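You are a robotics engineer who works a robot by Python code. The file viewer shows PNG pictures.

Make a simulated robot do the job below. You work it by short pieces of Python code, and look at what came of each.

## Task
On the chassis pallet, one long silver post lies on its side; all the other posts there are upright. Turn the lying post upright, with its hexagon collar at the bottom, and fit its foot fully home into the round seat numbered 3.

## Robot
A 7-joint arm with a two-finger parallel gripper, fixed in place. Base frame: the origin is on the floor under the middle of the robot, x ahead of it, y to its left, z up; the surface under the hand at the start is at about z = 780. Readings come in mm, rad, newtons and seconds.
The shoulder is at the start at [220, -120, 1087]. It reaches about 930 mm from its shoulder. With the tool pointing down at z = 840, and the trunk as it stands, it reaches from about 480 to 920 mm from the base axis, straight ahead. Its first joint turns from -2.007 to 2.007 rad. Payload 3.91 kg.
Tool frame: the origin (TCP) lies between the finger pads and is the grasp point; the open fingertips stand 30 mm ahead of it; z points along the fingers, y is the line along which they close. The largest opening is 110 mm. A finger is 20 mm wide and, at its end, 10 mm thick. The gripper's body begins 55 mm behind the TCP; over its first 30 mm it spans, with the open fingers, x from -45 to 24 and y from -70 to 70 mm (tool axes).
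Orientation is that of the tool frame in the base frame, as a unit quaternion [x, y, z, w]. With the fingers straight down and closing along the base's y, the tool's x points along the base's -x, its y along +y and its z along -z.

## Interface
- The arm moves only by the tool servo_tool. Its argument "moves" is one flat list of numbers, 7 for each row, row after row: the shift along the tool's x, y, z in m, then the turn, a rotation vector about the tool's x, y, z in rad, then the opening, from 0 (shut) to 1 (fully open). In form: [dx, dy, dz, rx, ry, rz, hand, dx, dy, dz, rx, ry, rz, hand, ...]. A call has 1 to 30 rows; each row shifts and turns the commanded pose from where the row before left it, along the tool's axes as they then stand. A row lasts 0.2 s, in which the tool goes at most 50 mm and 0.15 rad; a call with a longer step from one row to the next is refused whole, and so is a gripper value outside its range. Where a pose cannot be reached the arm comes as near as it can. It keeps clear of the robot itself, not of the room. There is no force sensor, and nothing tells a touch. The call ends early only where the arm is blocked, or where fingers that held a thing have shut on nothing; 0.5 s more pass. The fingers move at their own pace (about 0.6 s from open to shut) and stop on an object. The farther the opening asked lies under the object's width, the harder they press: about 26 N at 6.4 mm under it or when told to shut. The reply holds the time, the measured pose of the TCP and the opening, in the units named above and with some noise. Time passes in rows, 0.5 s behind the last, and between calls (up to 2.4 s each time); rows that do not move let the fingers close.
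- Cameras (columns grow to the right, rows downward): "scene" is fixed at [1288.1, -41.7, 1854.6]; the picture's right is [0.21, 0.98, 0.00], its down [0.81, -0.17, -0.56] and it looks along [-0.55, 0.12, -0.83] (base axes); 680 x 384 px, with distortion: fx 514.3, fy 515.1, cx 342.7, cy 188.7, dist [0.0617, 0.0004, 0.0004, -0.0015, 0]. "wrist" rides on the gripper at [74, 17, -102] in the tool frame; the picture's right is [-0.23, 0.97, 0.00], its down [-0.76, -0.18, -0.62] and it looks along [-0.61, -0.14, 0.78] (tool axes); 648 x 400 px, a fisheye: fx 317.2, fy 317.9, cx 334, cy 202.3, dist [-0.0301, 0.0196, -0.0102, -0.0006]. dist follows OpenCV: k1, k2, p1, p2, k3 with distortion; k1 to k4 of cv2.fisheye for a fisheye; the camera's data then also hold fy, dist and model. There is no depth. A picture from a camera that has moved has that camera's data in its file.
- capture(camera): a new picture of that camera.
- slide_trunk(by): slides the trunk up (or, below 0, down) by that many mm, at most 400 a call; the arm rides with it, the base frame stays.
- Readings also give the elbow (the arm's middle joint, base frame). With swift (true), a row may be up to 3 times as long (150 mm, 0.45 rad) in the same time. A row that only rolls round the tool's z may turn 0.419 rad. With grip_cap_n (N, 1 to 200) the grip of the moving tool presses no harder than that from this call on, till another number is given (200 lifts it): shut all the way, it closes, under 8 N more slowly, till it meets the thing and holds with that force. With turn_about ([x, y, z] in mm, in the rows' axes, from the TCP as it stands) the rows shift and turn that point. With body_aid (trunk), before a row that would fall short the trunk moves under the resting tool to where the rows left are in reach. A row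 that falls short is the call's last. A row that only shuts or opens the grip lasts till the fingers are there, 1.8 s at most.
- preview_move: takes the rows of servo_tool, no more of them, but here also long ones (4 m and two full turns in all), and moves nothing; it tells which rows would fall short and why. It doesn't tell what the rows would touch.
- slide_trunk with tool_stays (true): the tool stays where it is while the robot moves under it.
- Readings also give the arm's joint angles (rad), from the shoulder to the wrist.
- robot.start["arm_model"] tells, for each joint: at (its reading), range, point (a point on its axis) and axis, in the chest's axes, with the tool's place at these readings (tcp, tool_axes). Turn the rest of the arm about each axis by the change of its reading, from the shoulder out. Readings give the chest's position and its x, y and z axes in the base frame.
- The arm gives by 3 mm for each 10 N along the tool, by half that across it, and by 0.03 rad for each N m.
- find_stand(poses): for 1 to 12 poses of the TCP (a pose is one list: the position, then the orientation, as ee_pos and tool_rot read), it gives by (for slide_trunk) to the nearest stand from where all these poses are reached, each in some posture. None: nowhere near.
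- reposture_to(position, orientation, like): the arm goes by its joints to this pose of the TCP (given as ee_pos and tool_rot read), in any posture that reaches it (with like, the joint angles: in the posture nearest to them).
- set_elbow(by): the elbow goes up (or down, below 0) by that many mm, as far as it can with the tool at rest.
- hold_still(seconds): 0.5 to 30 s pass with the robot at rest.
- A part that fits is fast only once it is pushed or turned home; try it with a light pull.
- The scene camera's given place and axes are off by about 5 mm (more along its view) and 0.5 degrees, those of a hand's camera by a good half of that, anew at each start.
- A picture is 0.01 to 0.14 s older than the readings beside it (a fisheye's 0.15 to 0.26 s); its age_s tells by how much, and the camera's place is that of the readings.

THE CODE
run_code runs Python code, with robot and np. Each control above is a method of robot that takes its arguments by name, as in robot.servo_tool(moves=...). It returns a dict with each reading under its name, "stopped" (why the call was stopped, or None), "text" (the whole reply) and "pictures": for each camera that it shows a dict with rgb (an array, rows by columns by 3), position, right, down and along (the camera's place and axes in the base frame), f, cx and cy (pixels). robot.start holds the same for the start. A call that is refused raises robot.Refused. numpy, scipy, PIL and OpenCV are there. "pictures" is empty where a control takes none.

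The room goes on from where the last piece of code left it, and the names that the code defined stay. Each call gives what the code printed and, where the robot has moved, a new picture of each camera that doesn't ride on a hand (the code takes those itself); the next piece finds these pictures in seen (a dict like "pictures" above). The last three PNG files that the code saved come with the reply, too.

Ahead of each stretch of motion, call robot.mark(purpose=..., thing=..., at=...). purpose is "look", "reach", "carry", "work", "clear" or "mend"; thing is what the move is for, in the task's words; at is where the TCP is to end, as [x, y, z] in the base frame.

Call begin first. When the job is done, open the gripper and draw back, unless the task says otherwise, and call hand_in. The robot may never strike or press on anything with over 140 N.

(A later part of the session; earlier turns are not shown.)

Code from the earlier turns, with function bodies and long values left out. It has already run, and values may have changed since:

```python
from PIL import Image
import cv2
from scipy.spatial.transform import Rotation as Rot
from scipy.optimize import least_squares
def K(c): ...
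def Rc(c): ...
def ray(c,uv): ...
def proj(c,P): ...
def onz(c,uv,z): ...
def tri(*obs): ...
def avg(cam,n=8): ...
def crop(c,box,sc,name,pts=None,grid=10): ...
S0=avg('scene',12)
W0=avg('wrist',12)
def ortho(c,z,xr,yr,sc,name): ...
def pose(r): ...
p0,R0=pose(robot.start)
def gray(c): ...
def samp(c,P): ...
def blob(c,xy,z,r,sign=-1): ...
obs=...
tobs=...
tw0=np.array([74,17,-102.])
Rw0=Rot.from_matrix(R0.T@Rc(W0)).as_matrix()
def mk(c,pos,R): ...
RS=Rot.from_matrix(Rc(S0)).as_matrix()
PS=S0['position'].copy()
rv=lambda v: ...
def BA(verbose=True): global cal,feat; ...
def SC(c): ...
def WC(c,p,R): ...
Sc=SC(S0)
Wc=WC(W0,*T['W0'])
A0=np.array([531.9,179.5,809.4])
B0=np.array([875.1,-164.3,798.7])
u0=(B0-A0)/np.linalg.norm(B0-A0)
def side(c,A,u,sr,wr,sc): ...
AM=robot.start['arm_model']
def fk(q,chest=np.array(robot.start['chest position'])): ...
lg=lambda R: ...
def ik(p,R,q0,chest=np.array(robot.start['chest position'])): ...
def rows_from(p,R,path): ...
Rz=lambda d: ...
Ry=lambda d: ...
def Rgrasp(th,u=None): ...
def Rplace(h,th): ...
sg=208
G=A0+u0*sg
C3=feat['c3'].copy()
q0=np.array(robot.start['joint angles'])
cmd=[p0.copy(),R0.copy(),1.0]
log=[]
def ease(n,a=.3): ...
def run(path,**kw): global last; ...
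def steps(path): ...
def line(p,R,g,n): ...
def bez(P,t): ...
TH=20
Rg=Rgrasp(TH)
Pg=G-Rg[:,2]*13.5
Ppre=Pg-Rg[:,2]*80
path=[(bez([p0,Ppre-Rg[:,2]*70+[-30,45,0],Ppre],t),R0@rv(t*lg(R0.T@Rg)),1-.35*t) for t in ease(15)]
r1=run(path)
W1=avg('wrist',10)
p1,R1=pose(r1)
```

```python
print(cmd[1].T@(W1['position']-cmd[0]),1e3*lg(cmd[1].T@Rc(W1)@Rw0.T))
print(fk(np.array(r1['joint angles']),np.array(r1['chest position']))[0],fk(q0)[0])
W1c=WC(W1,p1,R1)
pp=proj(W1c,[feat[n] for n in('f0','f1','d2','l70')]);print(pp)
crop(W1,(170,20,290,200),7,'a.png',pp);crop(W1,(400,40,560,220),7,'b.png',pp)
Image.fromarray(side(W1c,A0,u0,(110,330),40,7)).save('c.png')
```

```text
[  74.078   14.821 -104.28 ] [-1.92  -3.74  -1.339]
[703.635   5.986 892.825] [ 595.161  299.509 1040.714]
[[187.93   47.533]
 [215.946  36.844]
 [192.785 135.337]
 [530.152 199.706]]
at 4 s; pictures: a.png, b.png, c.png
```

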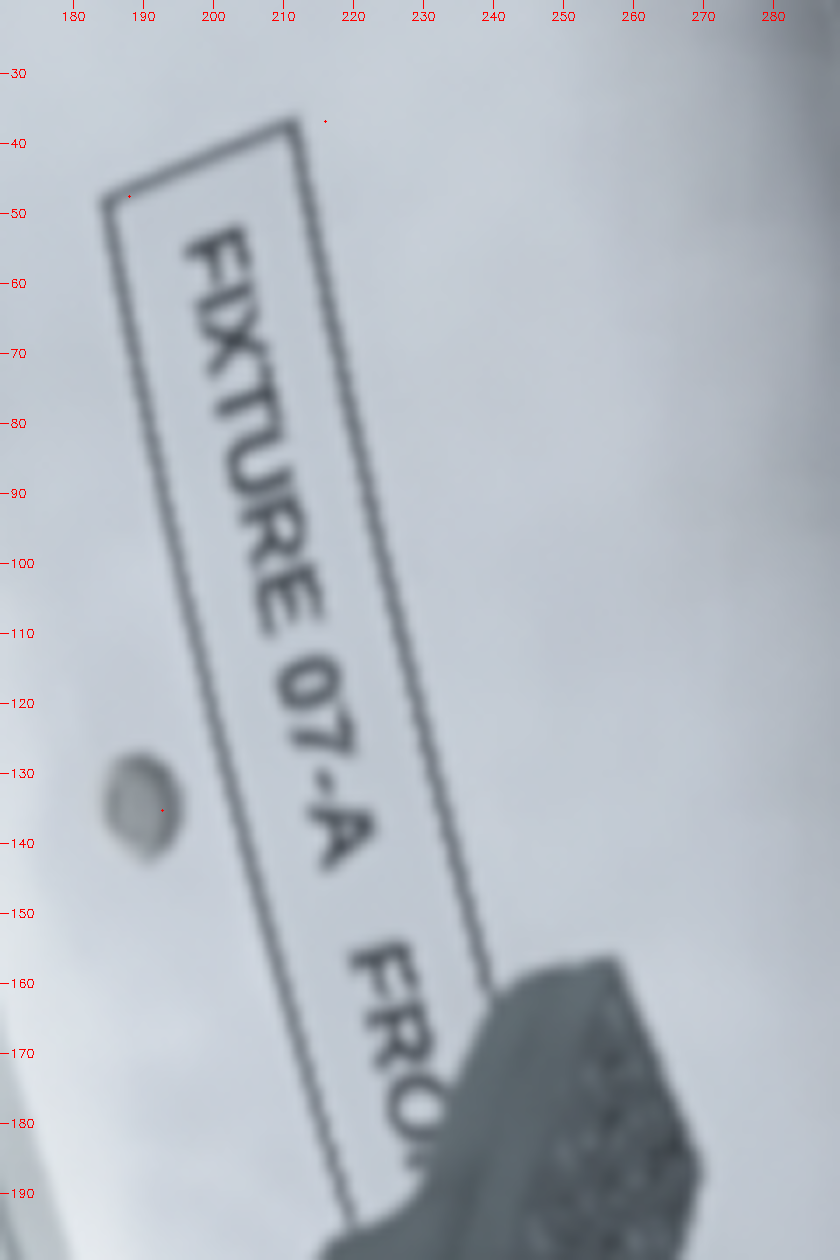

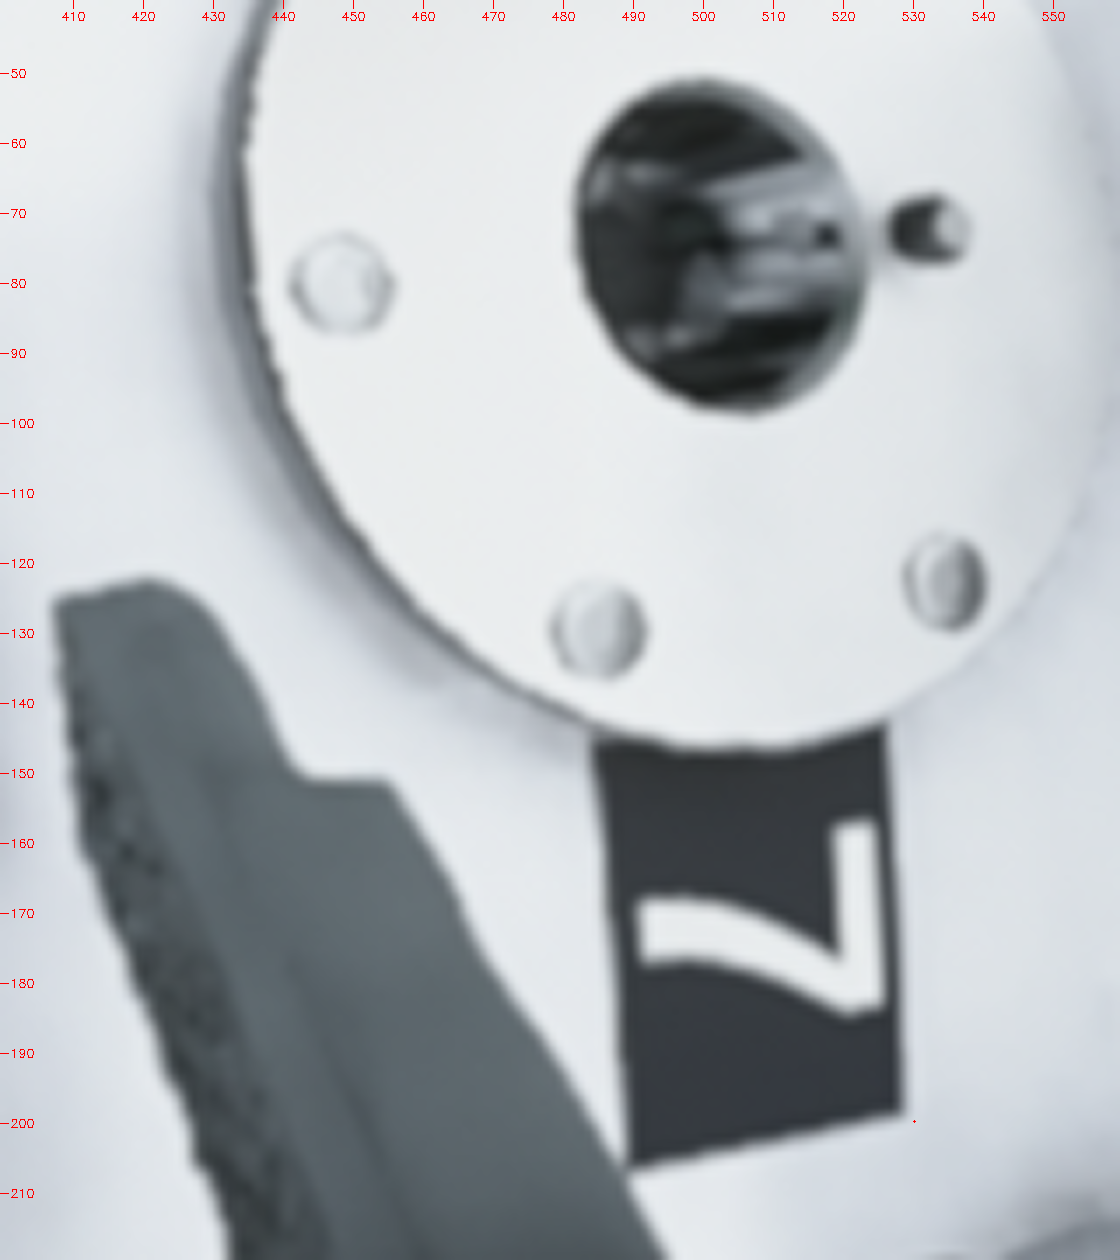

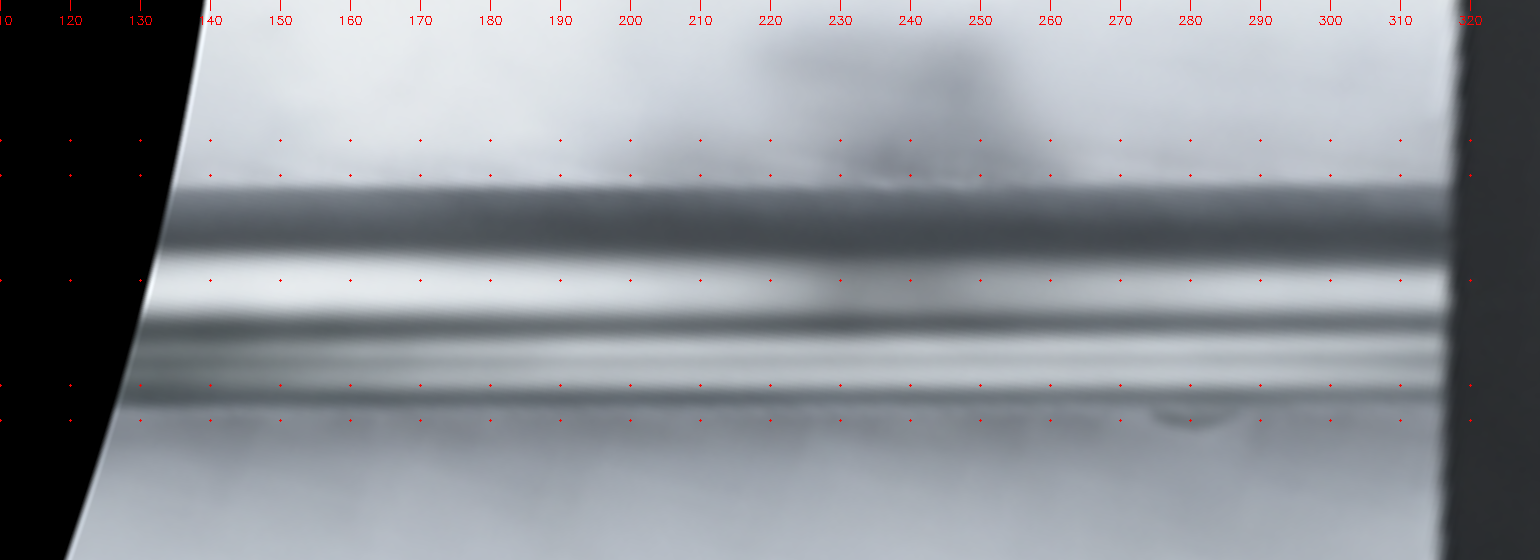

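```python
def campose(c):
    R=Rot.from_matrix(Rc(c)).as_matrix()@Rw0.T;return c['position']-R@tw0,R
def fused(r,c):
    a,A=pose(r);b,B=campose(c);return (a+b)/2,A@rv(.5*lg(A.T@B))
print(campose(W0)[0],p0,campose(W1)[0],p1,cmd[0])
views={'W0':(*fused(robot.start,W0),W0),'W1':(*fused(r1,W1),W1)}
obs+=[('W1','f0',np.array((184.3,48.0)),.5),('W1','f1',np.array((211.5,36.7)),.5),('W1','d2',np.array((190,135)),.4),('W1','l70',np.array((528.8,198.6)),.4),('W1','l71',np.array((489.0,207)),.5),('S','l71',np.array((333.8,284.4)),.3),
('W1','c7',np.array((502.9,74.6)),.5),('S','c7',np.array((365.6,250.3)),.3)]
tobs+=[('W1','W1',(10,-35.9,30),(257.8,155.8),1.2),('W1','W1',(-10,-35.9,30),(269.8,186),1.2),('W1','W1',(10,35.9,30),(406.8,124.8),1.2)]
import inspect
def BA(verbose=True):
    global cal,feat
    names=sorted({o[1] for o in obs});vk=list(views)
    init={}
    for v,n,uv,sg_ in obs:
        if n not in init: init[n]=onz(S0 if v=='S' else views[v][2],uv,785)[0][:2]
    x0=np.r_[np.zeros(12),782,795,797,np.zeros(6*len(vk)),np.concatenate([init[n] for n in names])]
    def un(x):
        cams={'S':mk(S0,PS+x[:3],rv(x[3:6]*1e-3)@RS)};T={}
        for i,k in enumerate(vk):
            e=x[15+6*i:21+6*i];p=views[k][0]+e[:3];R=rv(e[3:]*1e-3)@views[k][1];T[k]=(p,R)
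            cams[k]=mk(W0,p+R@(tw0+x[6:9]),R@rv(x[9:12]*1e-3)@Rw0)
        F={n:np.r_[x[15+6*len(vk)+2*i:][:2],x[13] if n[0]=='c' else x[14] if n[0]=='b' else x[12]] for i,n in enumerate(names)}
        return cams,T,F
    def res(x):
        cams,T,F=un(x)
        r=[(proj(cams[v],F[n])[0]-uv)/sg_ for v,n,uv,sg_ in obs]
        r+=[(proj(cams[v],T[k][0]+T[k][1]@np.array(P))[0]-uv)/sg_ for v,k,P,uv,sg_ in tobs]
        r+=[(RS.T@x[:3])/[5,5,9],x[3:6]/8,x[6:9]/2.5,x[9:12]/5,[(x[12]-780)/4]]
        r+=[x[15+6*i:21+6*i]/[.8,.8,.8,2.5,2.5,2.5] for i in range(len(vk))]
        return np.concatenate(r)
    o=least_squares(res,x0,loss='soft_l1',f_scale=2);x=o.x;sd=np.sqrt(np.diag(np.linalg.inv(o.jac.T@o.jac)))
    cal=x[:15];cams,T,feat=un(x)
    print('cost',o.cost,len(o.fun)-len(x));print(cal);print(sd[:15]);print(x[15:15+6*len(vk)].reshape(-1,6))
    if verbose:
        for ob,r in zip(obs+tobs,o.fun[:2*len(obs+tobs)].reshape(-1,2)):
            if np.abs(r).max()>1.8: print(ob[:3],r)
    print('c3',feat['c3'],sd[15+6*len(vk)+2*names.index('c3'):][:2])
    return cams,T
cams,T=BA()
Sc=SC(S0);Wc=WC(W0,*T['W0']);W1c=WC(W1,*T['W1'])
hx=[tri((Sc,a),(Wc,b))[0] for a,b in [((359.0,151.8),(188.3,37.8)),((356.2,155.2),(184,47.8)),((369.6,157.0),(213.3,49.5)),((367,160.8),(209.8,60.7))]]
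print(np.array(hx))
B0=onz(Sc,[(243,323.3)],cal[12]+17)[0];A0=np.mean(hx,0)-[0,0,28]-u0*6.9;u0=(B0-A0)/np.linalg.norm(B0-A0);print(A0,B0,u0)
Image.fromarray(np.vstack([side(c,A0,u0,(-70,510),40,3) for c in(Sc,Wc,W1c)])).save('b.png')
pt,Rt=T['W1'];print('post in tool',Rt.T@(A0+u0*sg-pt),Rt.T@u0)
```

```text
[ 594.796  300.404 1041.718] [ 596.5  300.2 1040.4] [702.296   6.14  894.19 ] [701.1   7.1 892.8] [702.768   8.333 891.955]
cost 20.861688174442136 78
[-11.178   0.781  -9.519  -4.437  -3.756 -11.075   1.624   0.37    0.342  -1.446   0.243   0.073 781.476 792.698 794.477]
[3.074 2.932 3.67  2.11  2.522 2.807 0.518 0.493 0.565 2.272 2.644 2.921 1.158 1.259 1.291]
[[-0.241 -0.486  0.381 -0.862  0.695  1.059]
 [ 0.38   0.501 -0.421 -0.143 -0.663 -1.214]]
('S', 'd6', array([539.241, 194.999])) [0.457 2.181]
c3 [637.869 265.781 792.698] [0.903 0.846]
[[520.145 167.894 838.582]
 [528.256 158.876 837.686]
 [541.873 189.447 838.891]
 [551.522 180.889 838.057]]
[530.575 179.158 810.456] [ 872.934 -165.259  798.476] [ 0.705 -0.709 -0.025]
post in tool [ 1.344 -0.486 94.453] [-0.943 -0.002 -0.334]
at 4 s; pictures: b.png
```

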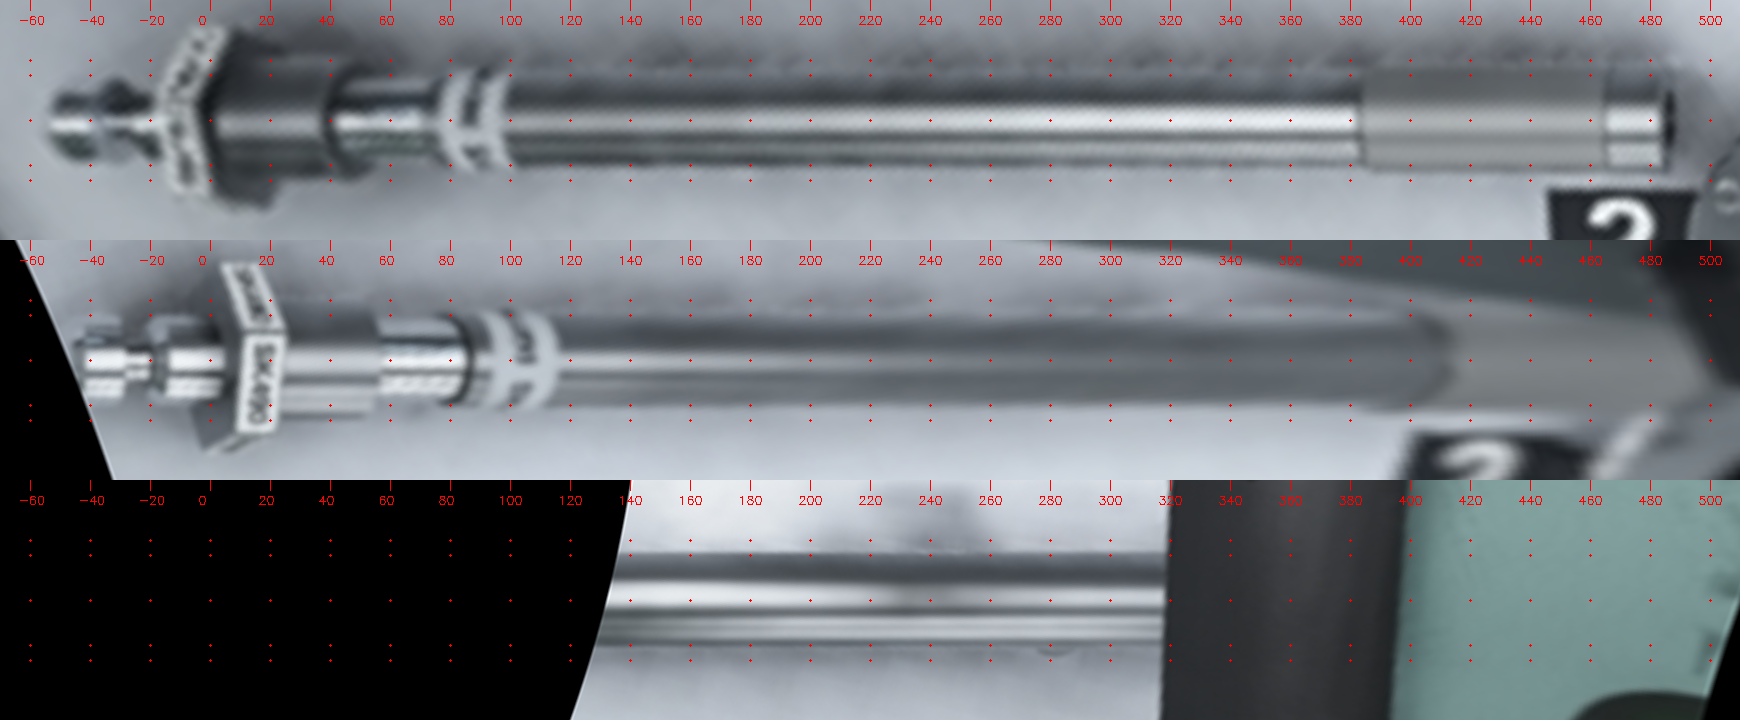

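```python
Pg=cmd[0]+cmd[1]@[0,-.3,81]
robot.mark(purpose='reach',thing='the lying silver post',at=[float(v) for v in Pg])
path=line(Pg,cmd[1],.5,7)+[(Pg,cmd[1],.5),(Pg,cmd[1],0.)]
r2=run(path)
W2=avg('wrist',8);S2=avg('scene',8);p2,R2=fused(r2,W2);print(p2-cmd[0],1e3*lg(R2@cmd[1].T))
print('post in tool',R2.T@(A0+u0*sg-p2),R2.T@u0)
crop(W2,(0,0,648,400),2,'a.png',grid=50)
Image.fromarray(np.vstack([side(c,A0,u0,(-70,510),40,3) for c in(SC(S2),WC(W2,p2,R2))])).save('b.png')
```

```text
t: 6.8
ee_pos: [681.3, 27.8, 817.4]
tool_rot: [0.375, 0.909, 0.069, -0.17]
gripper_width: 32.8
joint angles: [-0.075, 0.925, 0.15, 1.721, 0.272, 0.735, 0.74]
elbow: [546.3, -89.3, 1287.1]
joints allow a turn about the tool's z of: [2.793, -4.712]
trunk travel left (down, up): [-662.0, 328.0]
chest position: [223.4, -1.3, 1085.8]
chest axes: [[1.0, 0.0, -0.0012], [0.0, 1.0, 0.0003], [0.0012, -0.0003, 1.0]]
stopped None dp [-0.504 -1.109  0.931] dr(mrad) [-2.989 -0.084  4.116]
[-0.221 -0.909  1.843] [-0.451  0.553  1.37 ]
post in tool [ 0.628 -0.505 14.179] [-0.941 -0.003 -0.34 ]
at 7 s; pictures: scene, a.png, b.png
```

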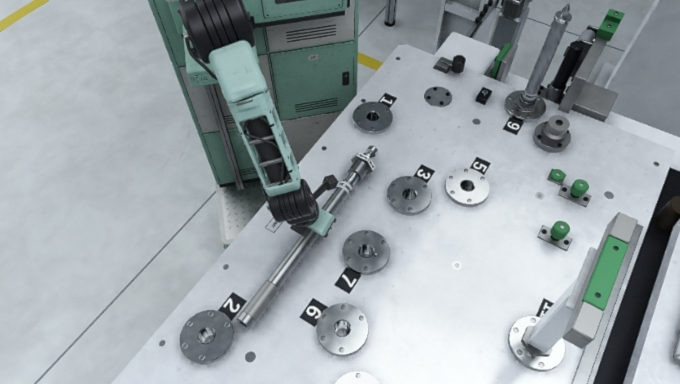

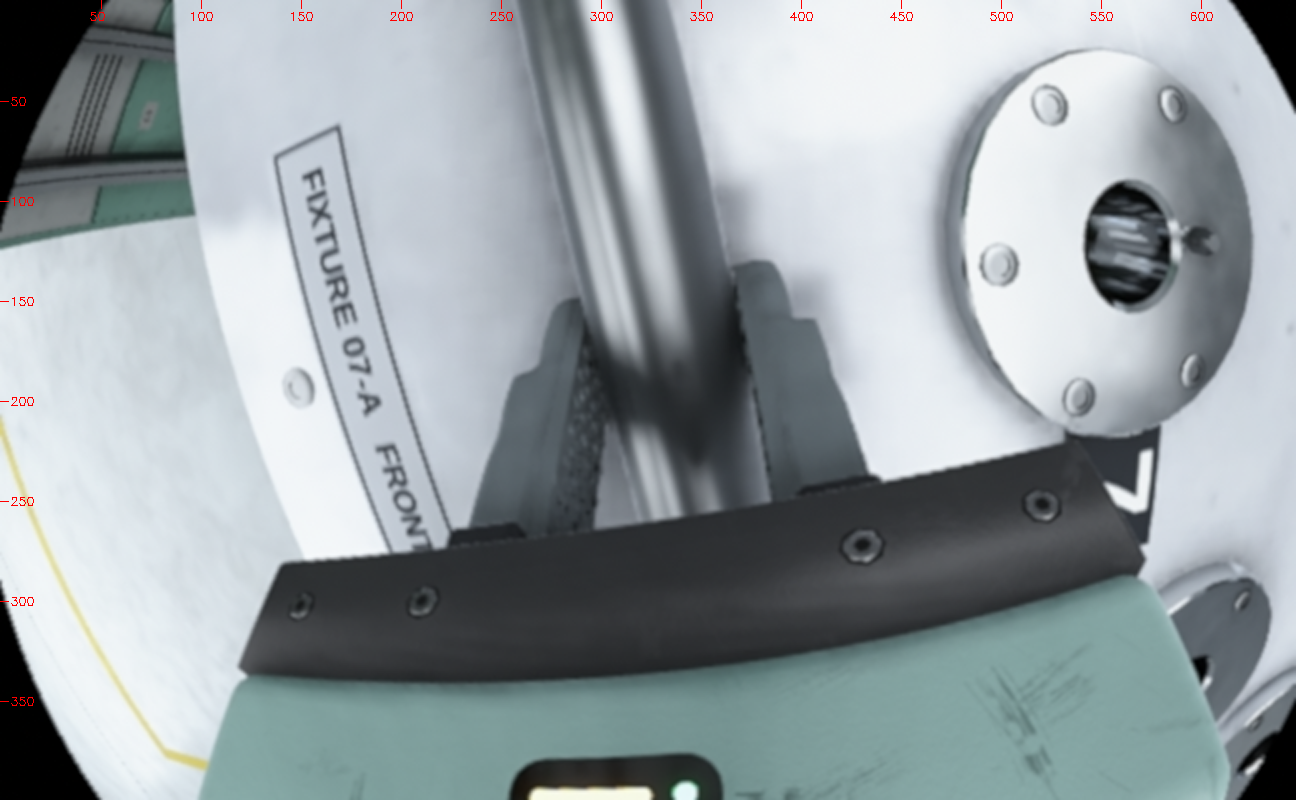

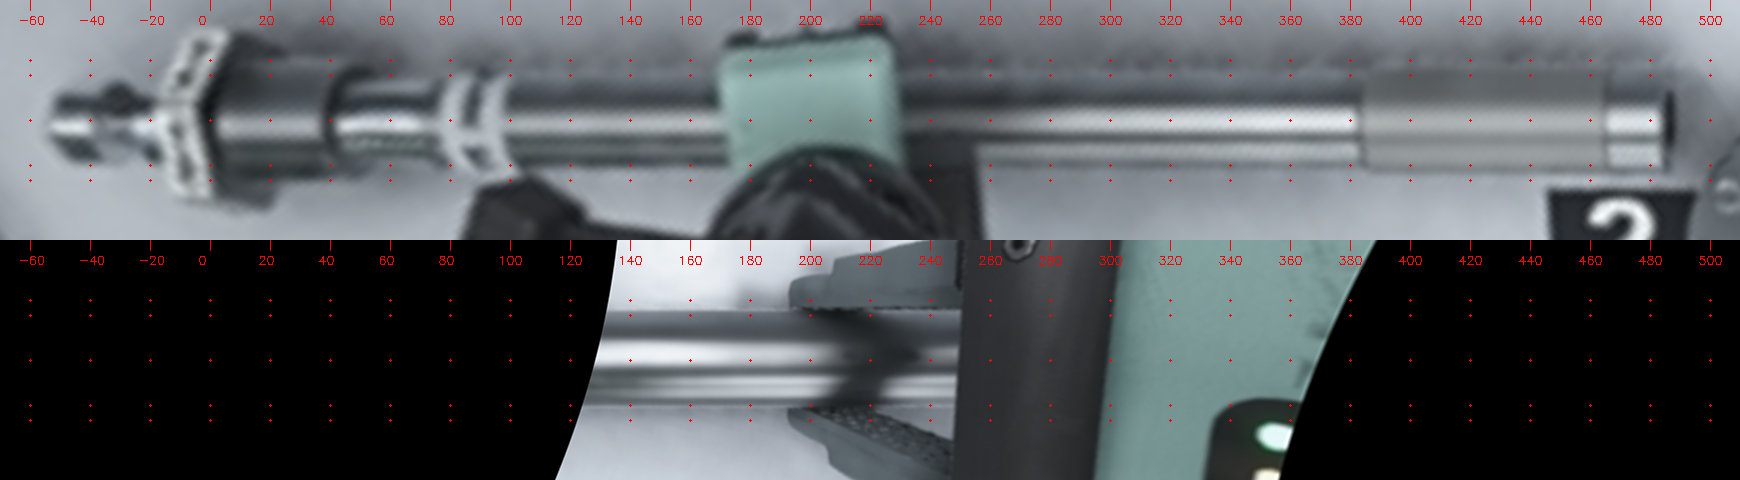

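```python
gT=R2.T@(A0+u0*sg-p2);gT[1]=0;uT=R2.T@u0;uT[1]=0;uT/=np.linalg.norm(uT);C3=feat['c3'].copy()
Rg=cmd[1].copy()
robot.mark(purpose='carry',thing='the silver post to seat 3',at=[float(v) for v in C3+[0,0,sg]-Rplace(55,TH)@gT])
r3=run(line(Pg+[0,0,55],Rg@Ry(-9),0.,7))
W3=avg('wrist',8);S3=avg('scene',8);p3,R3=fused(r3,W3);print(p3-cmd[0],1e3*lg(cmd[1].T@R3))
def pred(p,R): u=R@uT;return p+R@gT-u*sg,u
A,u=pred(p3,R3);print(A,u)
Image.fromarray(np.vstack([side(c,A,u,(-70,510),40,3) for c in(SC(S3),WC(W3,p3,R3))])).save('b.png')
crop(W3,(0,0,648,400),2,'a.png',grid=50)
```

```text
t: 8.6
ee_pos: [682.4, 28.8, 871.9]
tool_rot: [0.382, 0.918, 0.041, -0.097]
gripper_width: 0.0
joint angles: [-0.187, 0.761, 0.066, 1.813, 0.216, 0.691, 0.852]
elbow: [505.6, -62.8, 1336.7]
joints allow a turn about the tool's z of: [2.793, -4.887]
trunk travel left (down, up): [-662.0, 328.0]
chest position: [223.3, -1.3, 1085.9]
chest axes: [[1.0, 0.0, -0.0011], [0.0, 1.0, 0.0003], [0.0011, -0.0003, 1.0]]
stopped in row 7: the held thing left the tool; the commanded pose is now the measured one
stopped stopped in row 7: the held thing left the tool; the commanded pose is now the measured one dp [ 0.596 -0.109  0.431] dr(mrad) [-1.284 -2.927 -2.508]
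[ 0.441 -0.391  1.01 ] [-2.753 -0.454  3.131]
[534.637 177.585 831.186] [ 0.698 -0.704  0.133]
at 9 s; pictures: scene, b.png, a.png
```

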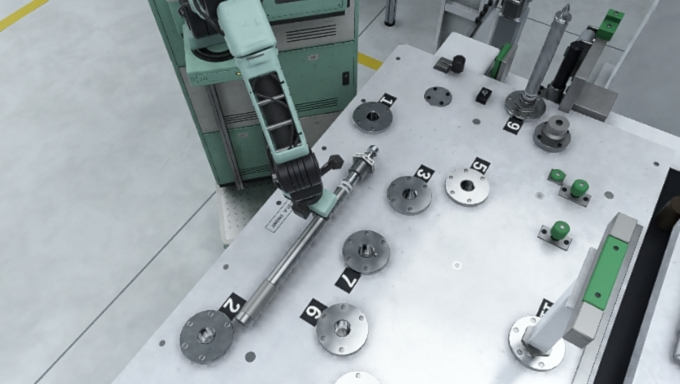

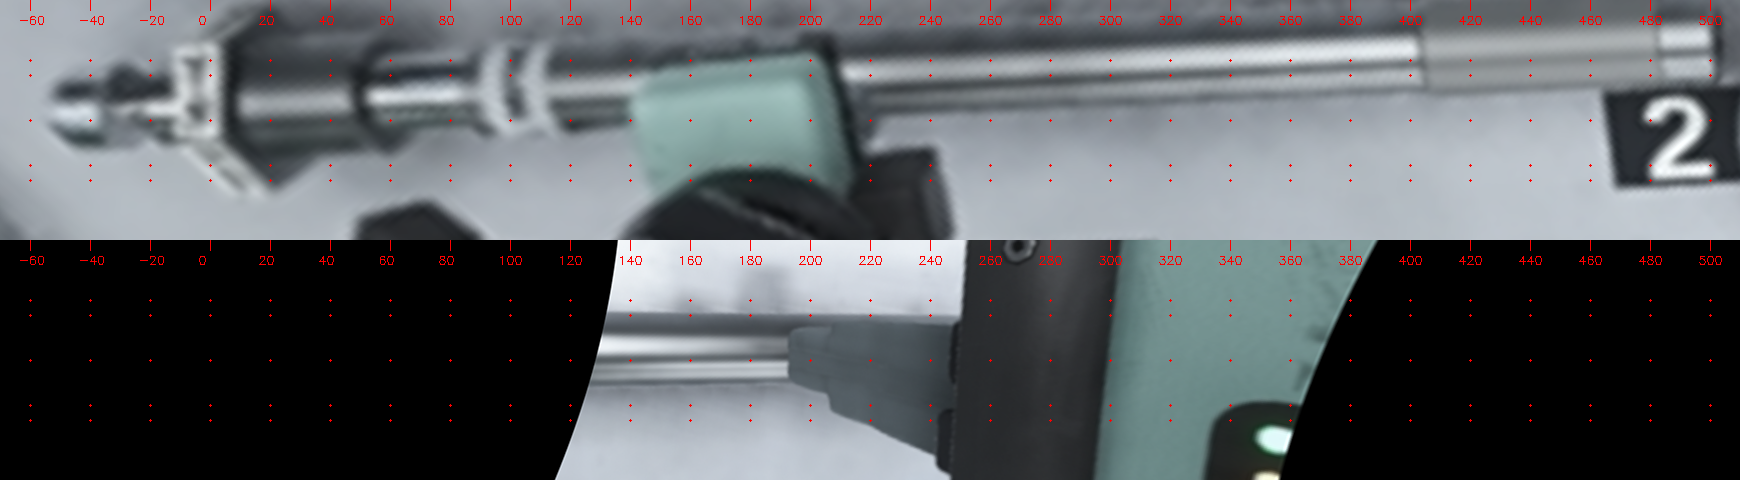

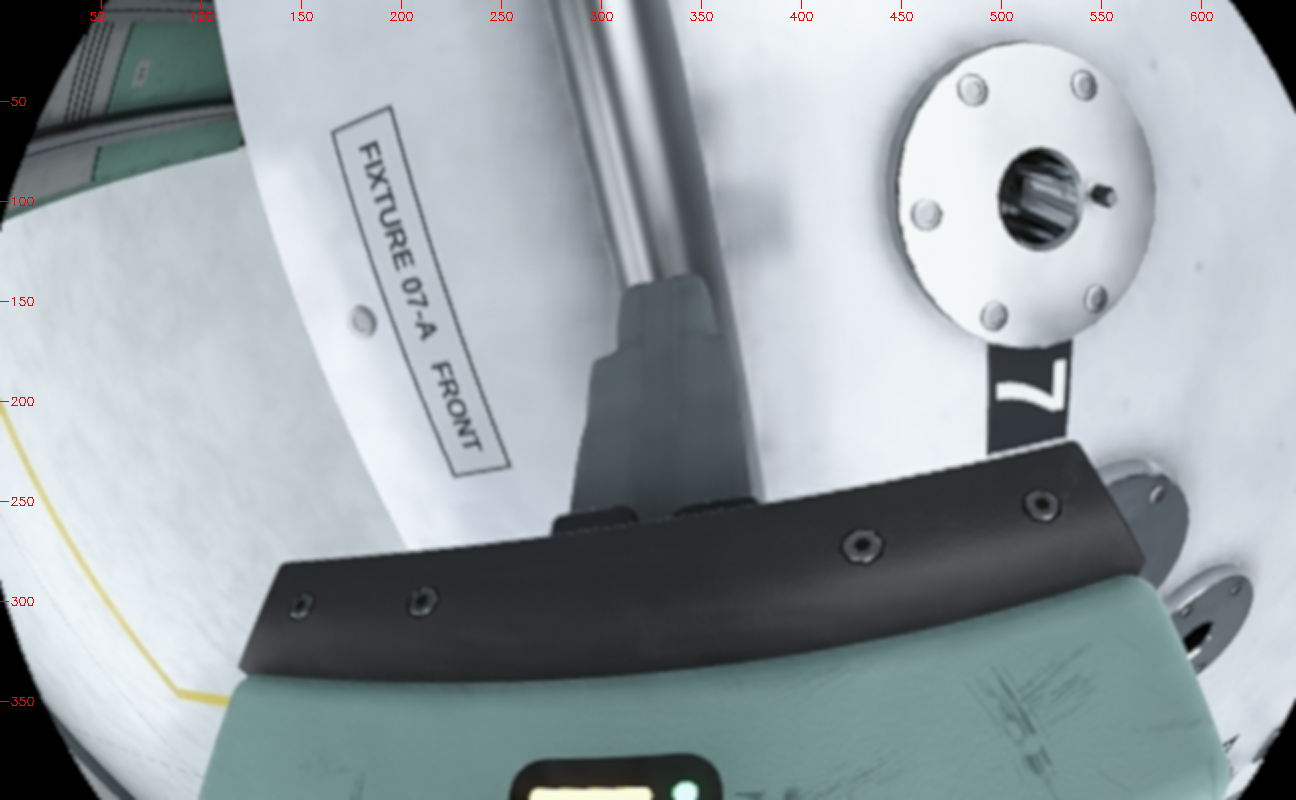

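```python
W4=avg('wrist',8);S4=avg('scene',8)
Image.fromarray(np.vstack([side(c,A0,u0,(-70,510),45,3) for c in(SC(S2),SC(S3),SC(S4),WC(W4,p3,R3))])).save('b.png')
crop(W2,(220,100,450,290),6,'a.png');crop(S4,(325,135,405,205),12,'c.png')
print(robot.capture(camera='scene')['taken'])
```

```text
at 9 s; pictures: b.png, a.png, c.png
```

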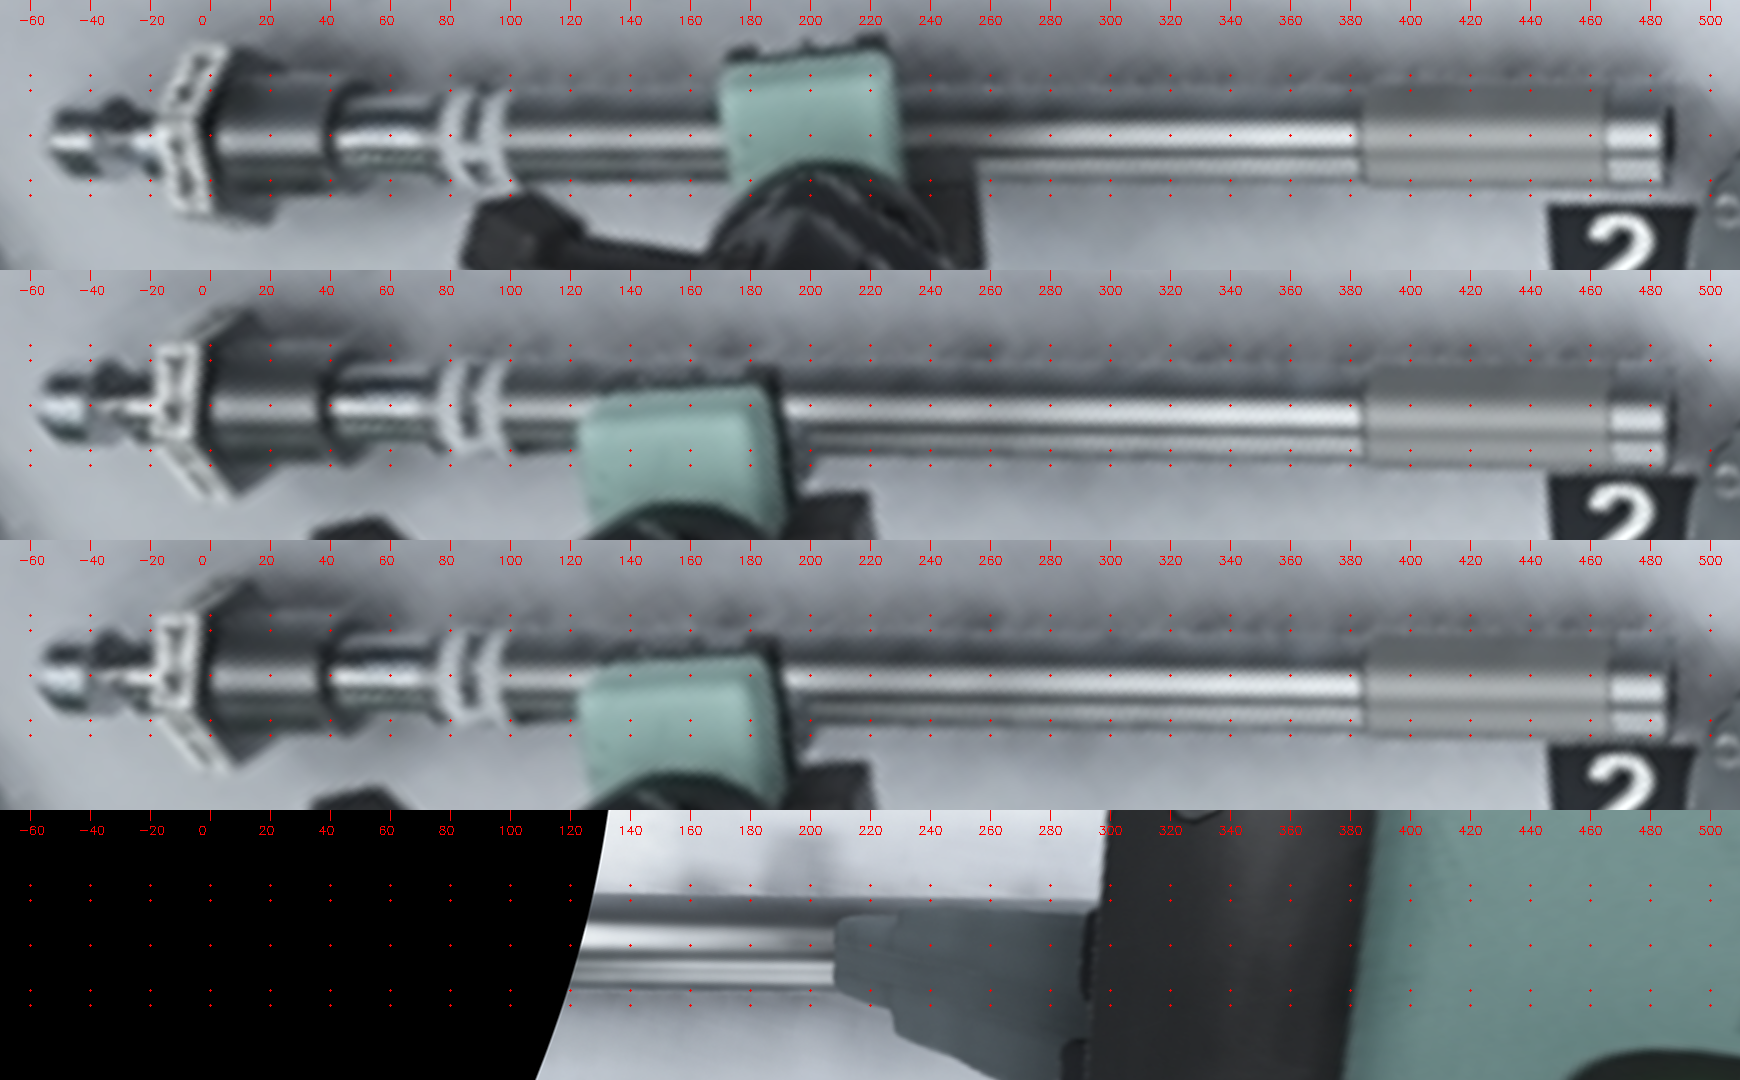

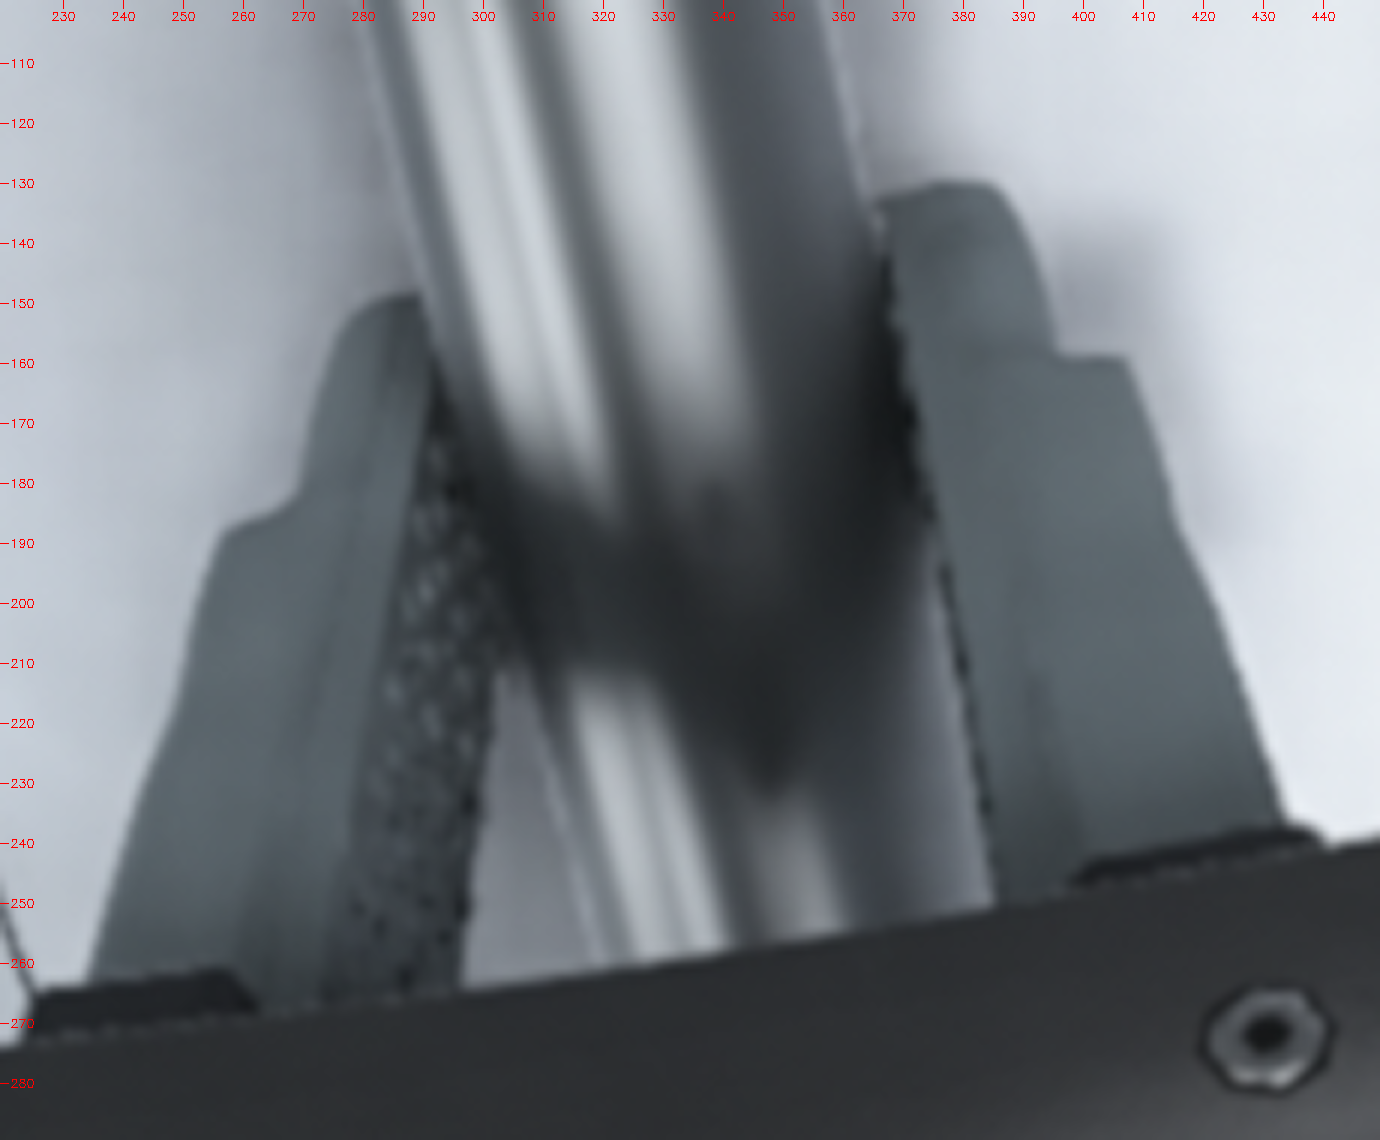

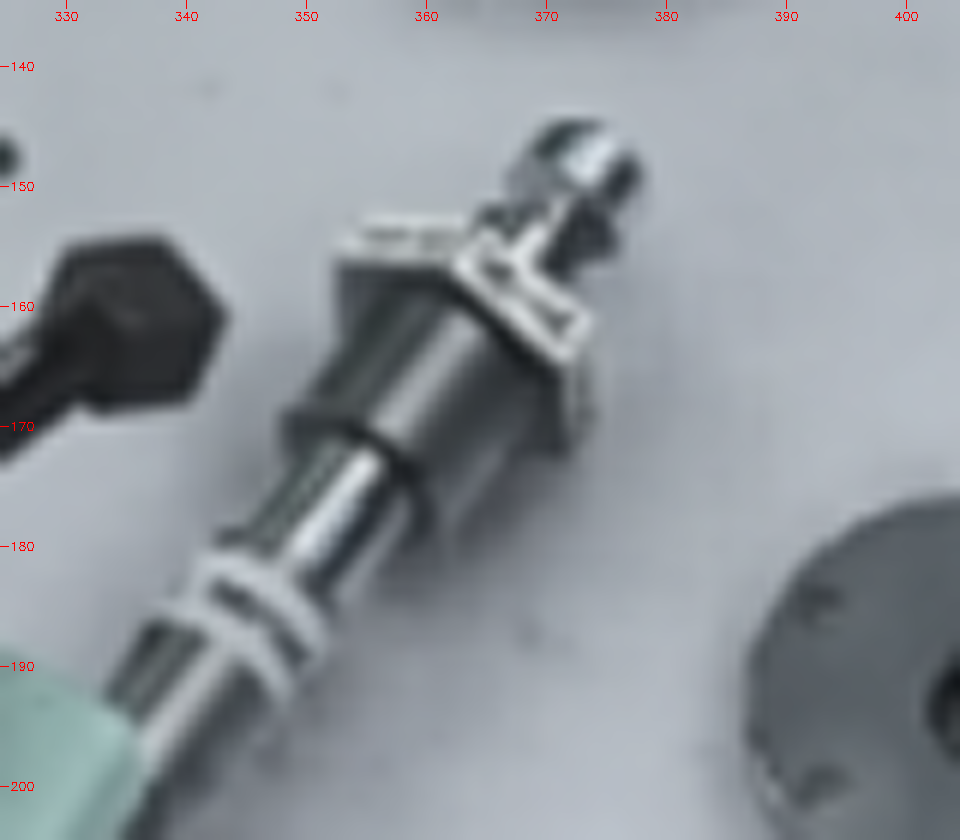

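```python
r5=robot.hold_still(seconds=0.5);print(r5['text'])
W5=avg('wrist',8);S5=avg('scene',8);p5,R5=fused(r5,W5)
print(campose(W3)[0],campose(W4)[0],campose(W5)[0],W3['age_s'],W4['age_s'],W5['age_s'])
Image.fromarray(np.vstack([side(c,A0,u0,(-70,510),45,3) for c in(SC(S4),SC(S5),WC(W3,p3,R3),WC(W5,p5,R5))])).save('b.png')
crop(S5,(325,135,405,205),12,'c.png')
```

```text
t: 9.1
ee_pos: [682.4, 28.7, 871.9]
tool_rot: [0.382, 0.918, 0.041, -0.1]
gripper_width: 0.0
joint angles: [-0.187, 0.761, 0.066, 1.812, 0.215, 0.693, 0.852]
elbow: [505.6, -63.8, 1335.9]
trunk travel left (down, up): [-662.0, 328.0]
chest position: [223.3, -1.2, 1085.8]
chest axes: [[1.0, 0.0, -0.0011], [0.0, 1.0, 0.0003], [0.0011, -0.0003, 1.0]]
[682.091  28.235 873.057] [682.091  28.235 873.057] [682.097  28.212 873.048] 0.221 0.221 0.231
at 9 s; pictures: scene, b.png, c.png
```

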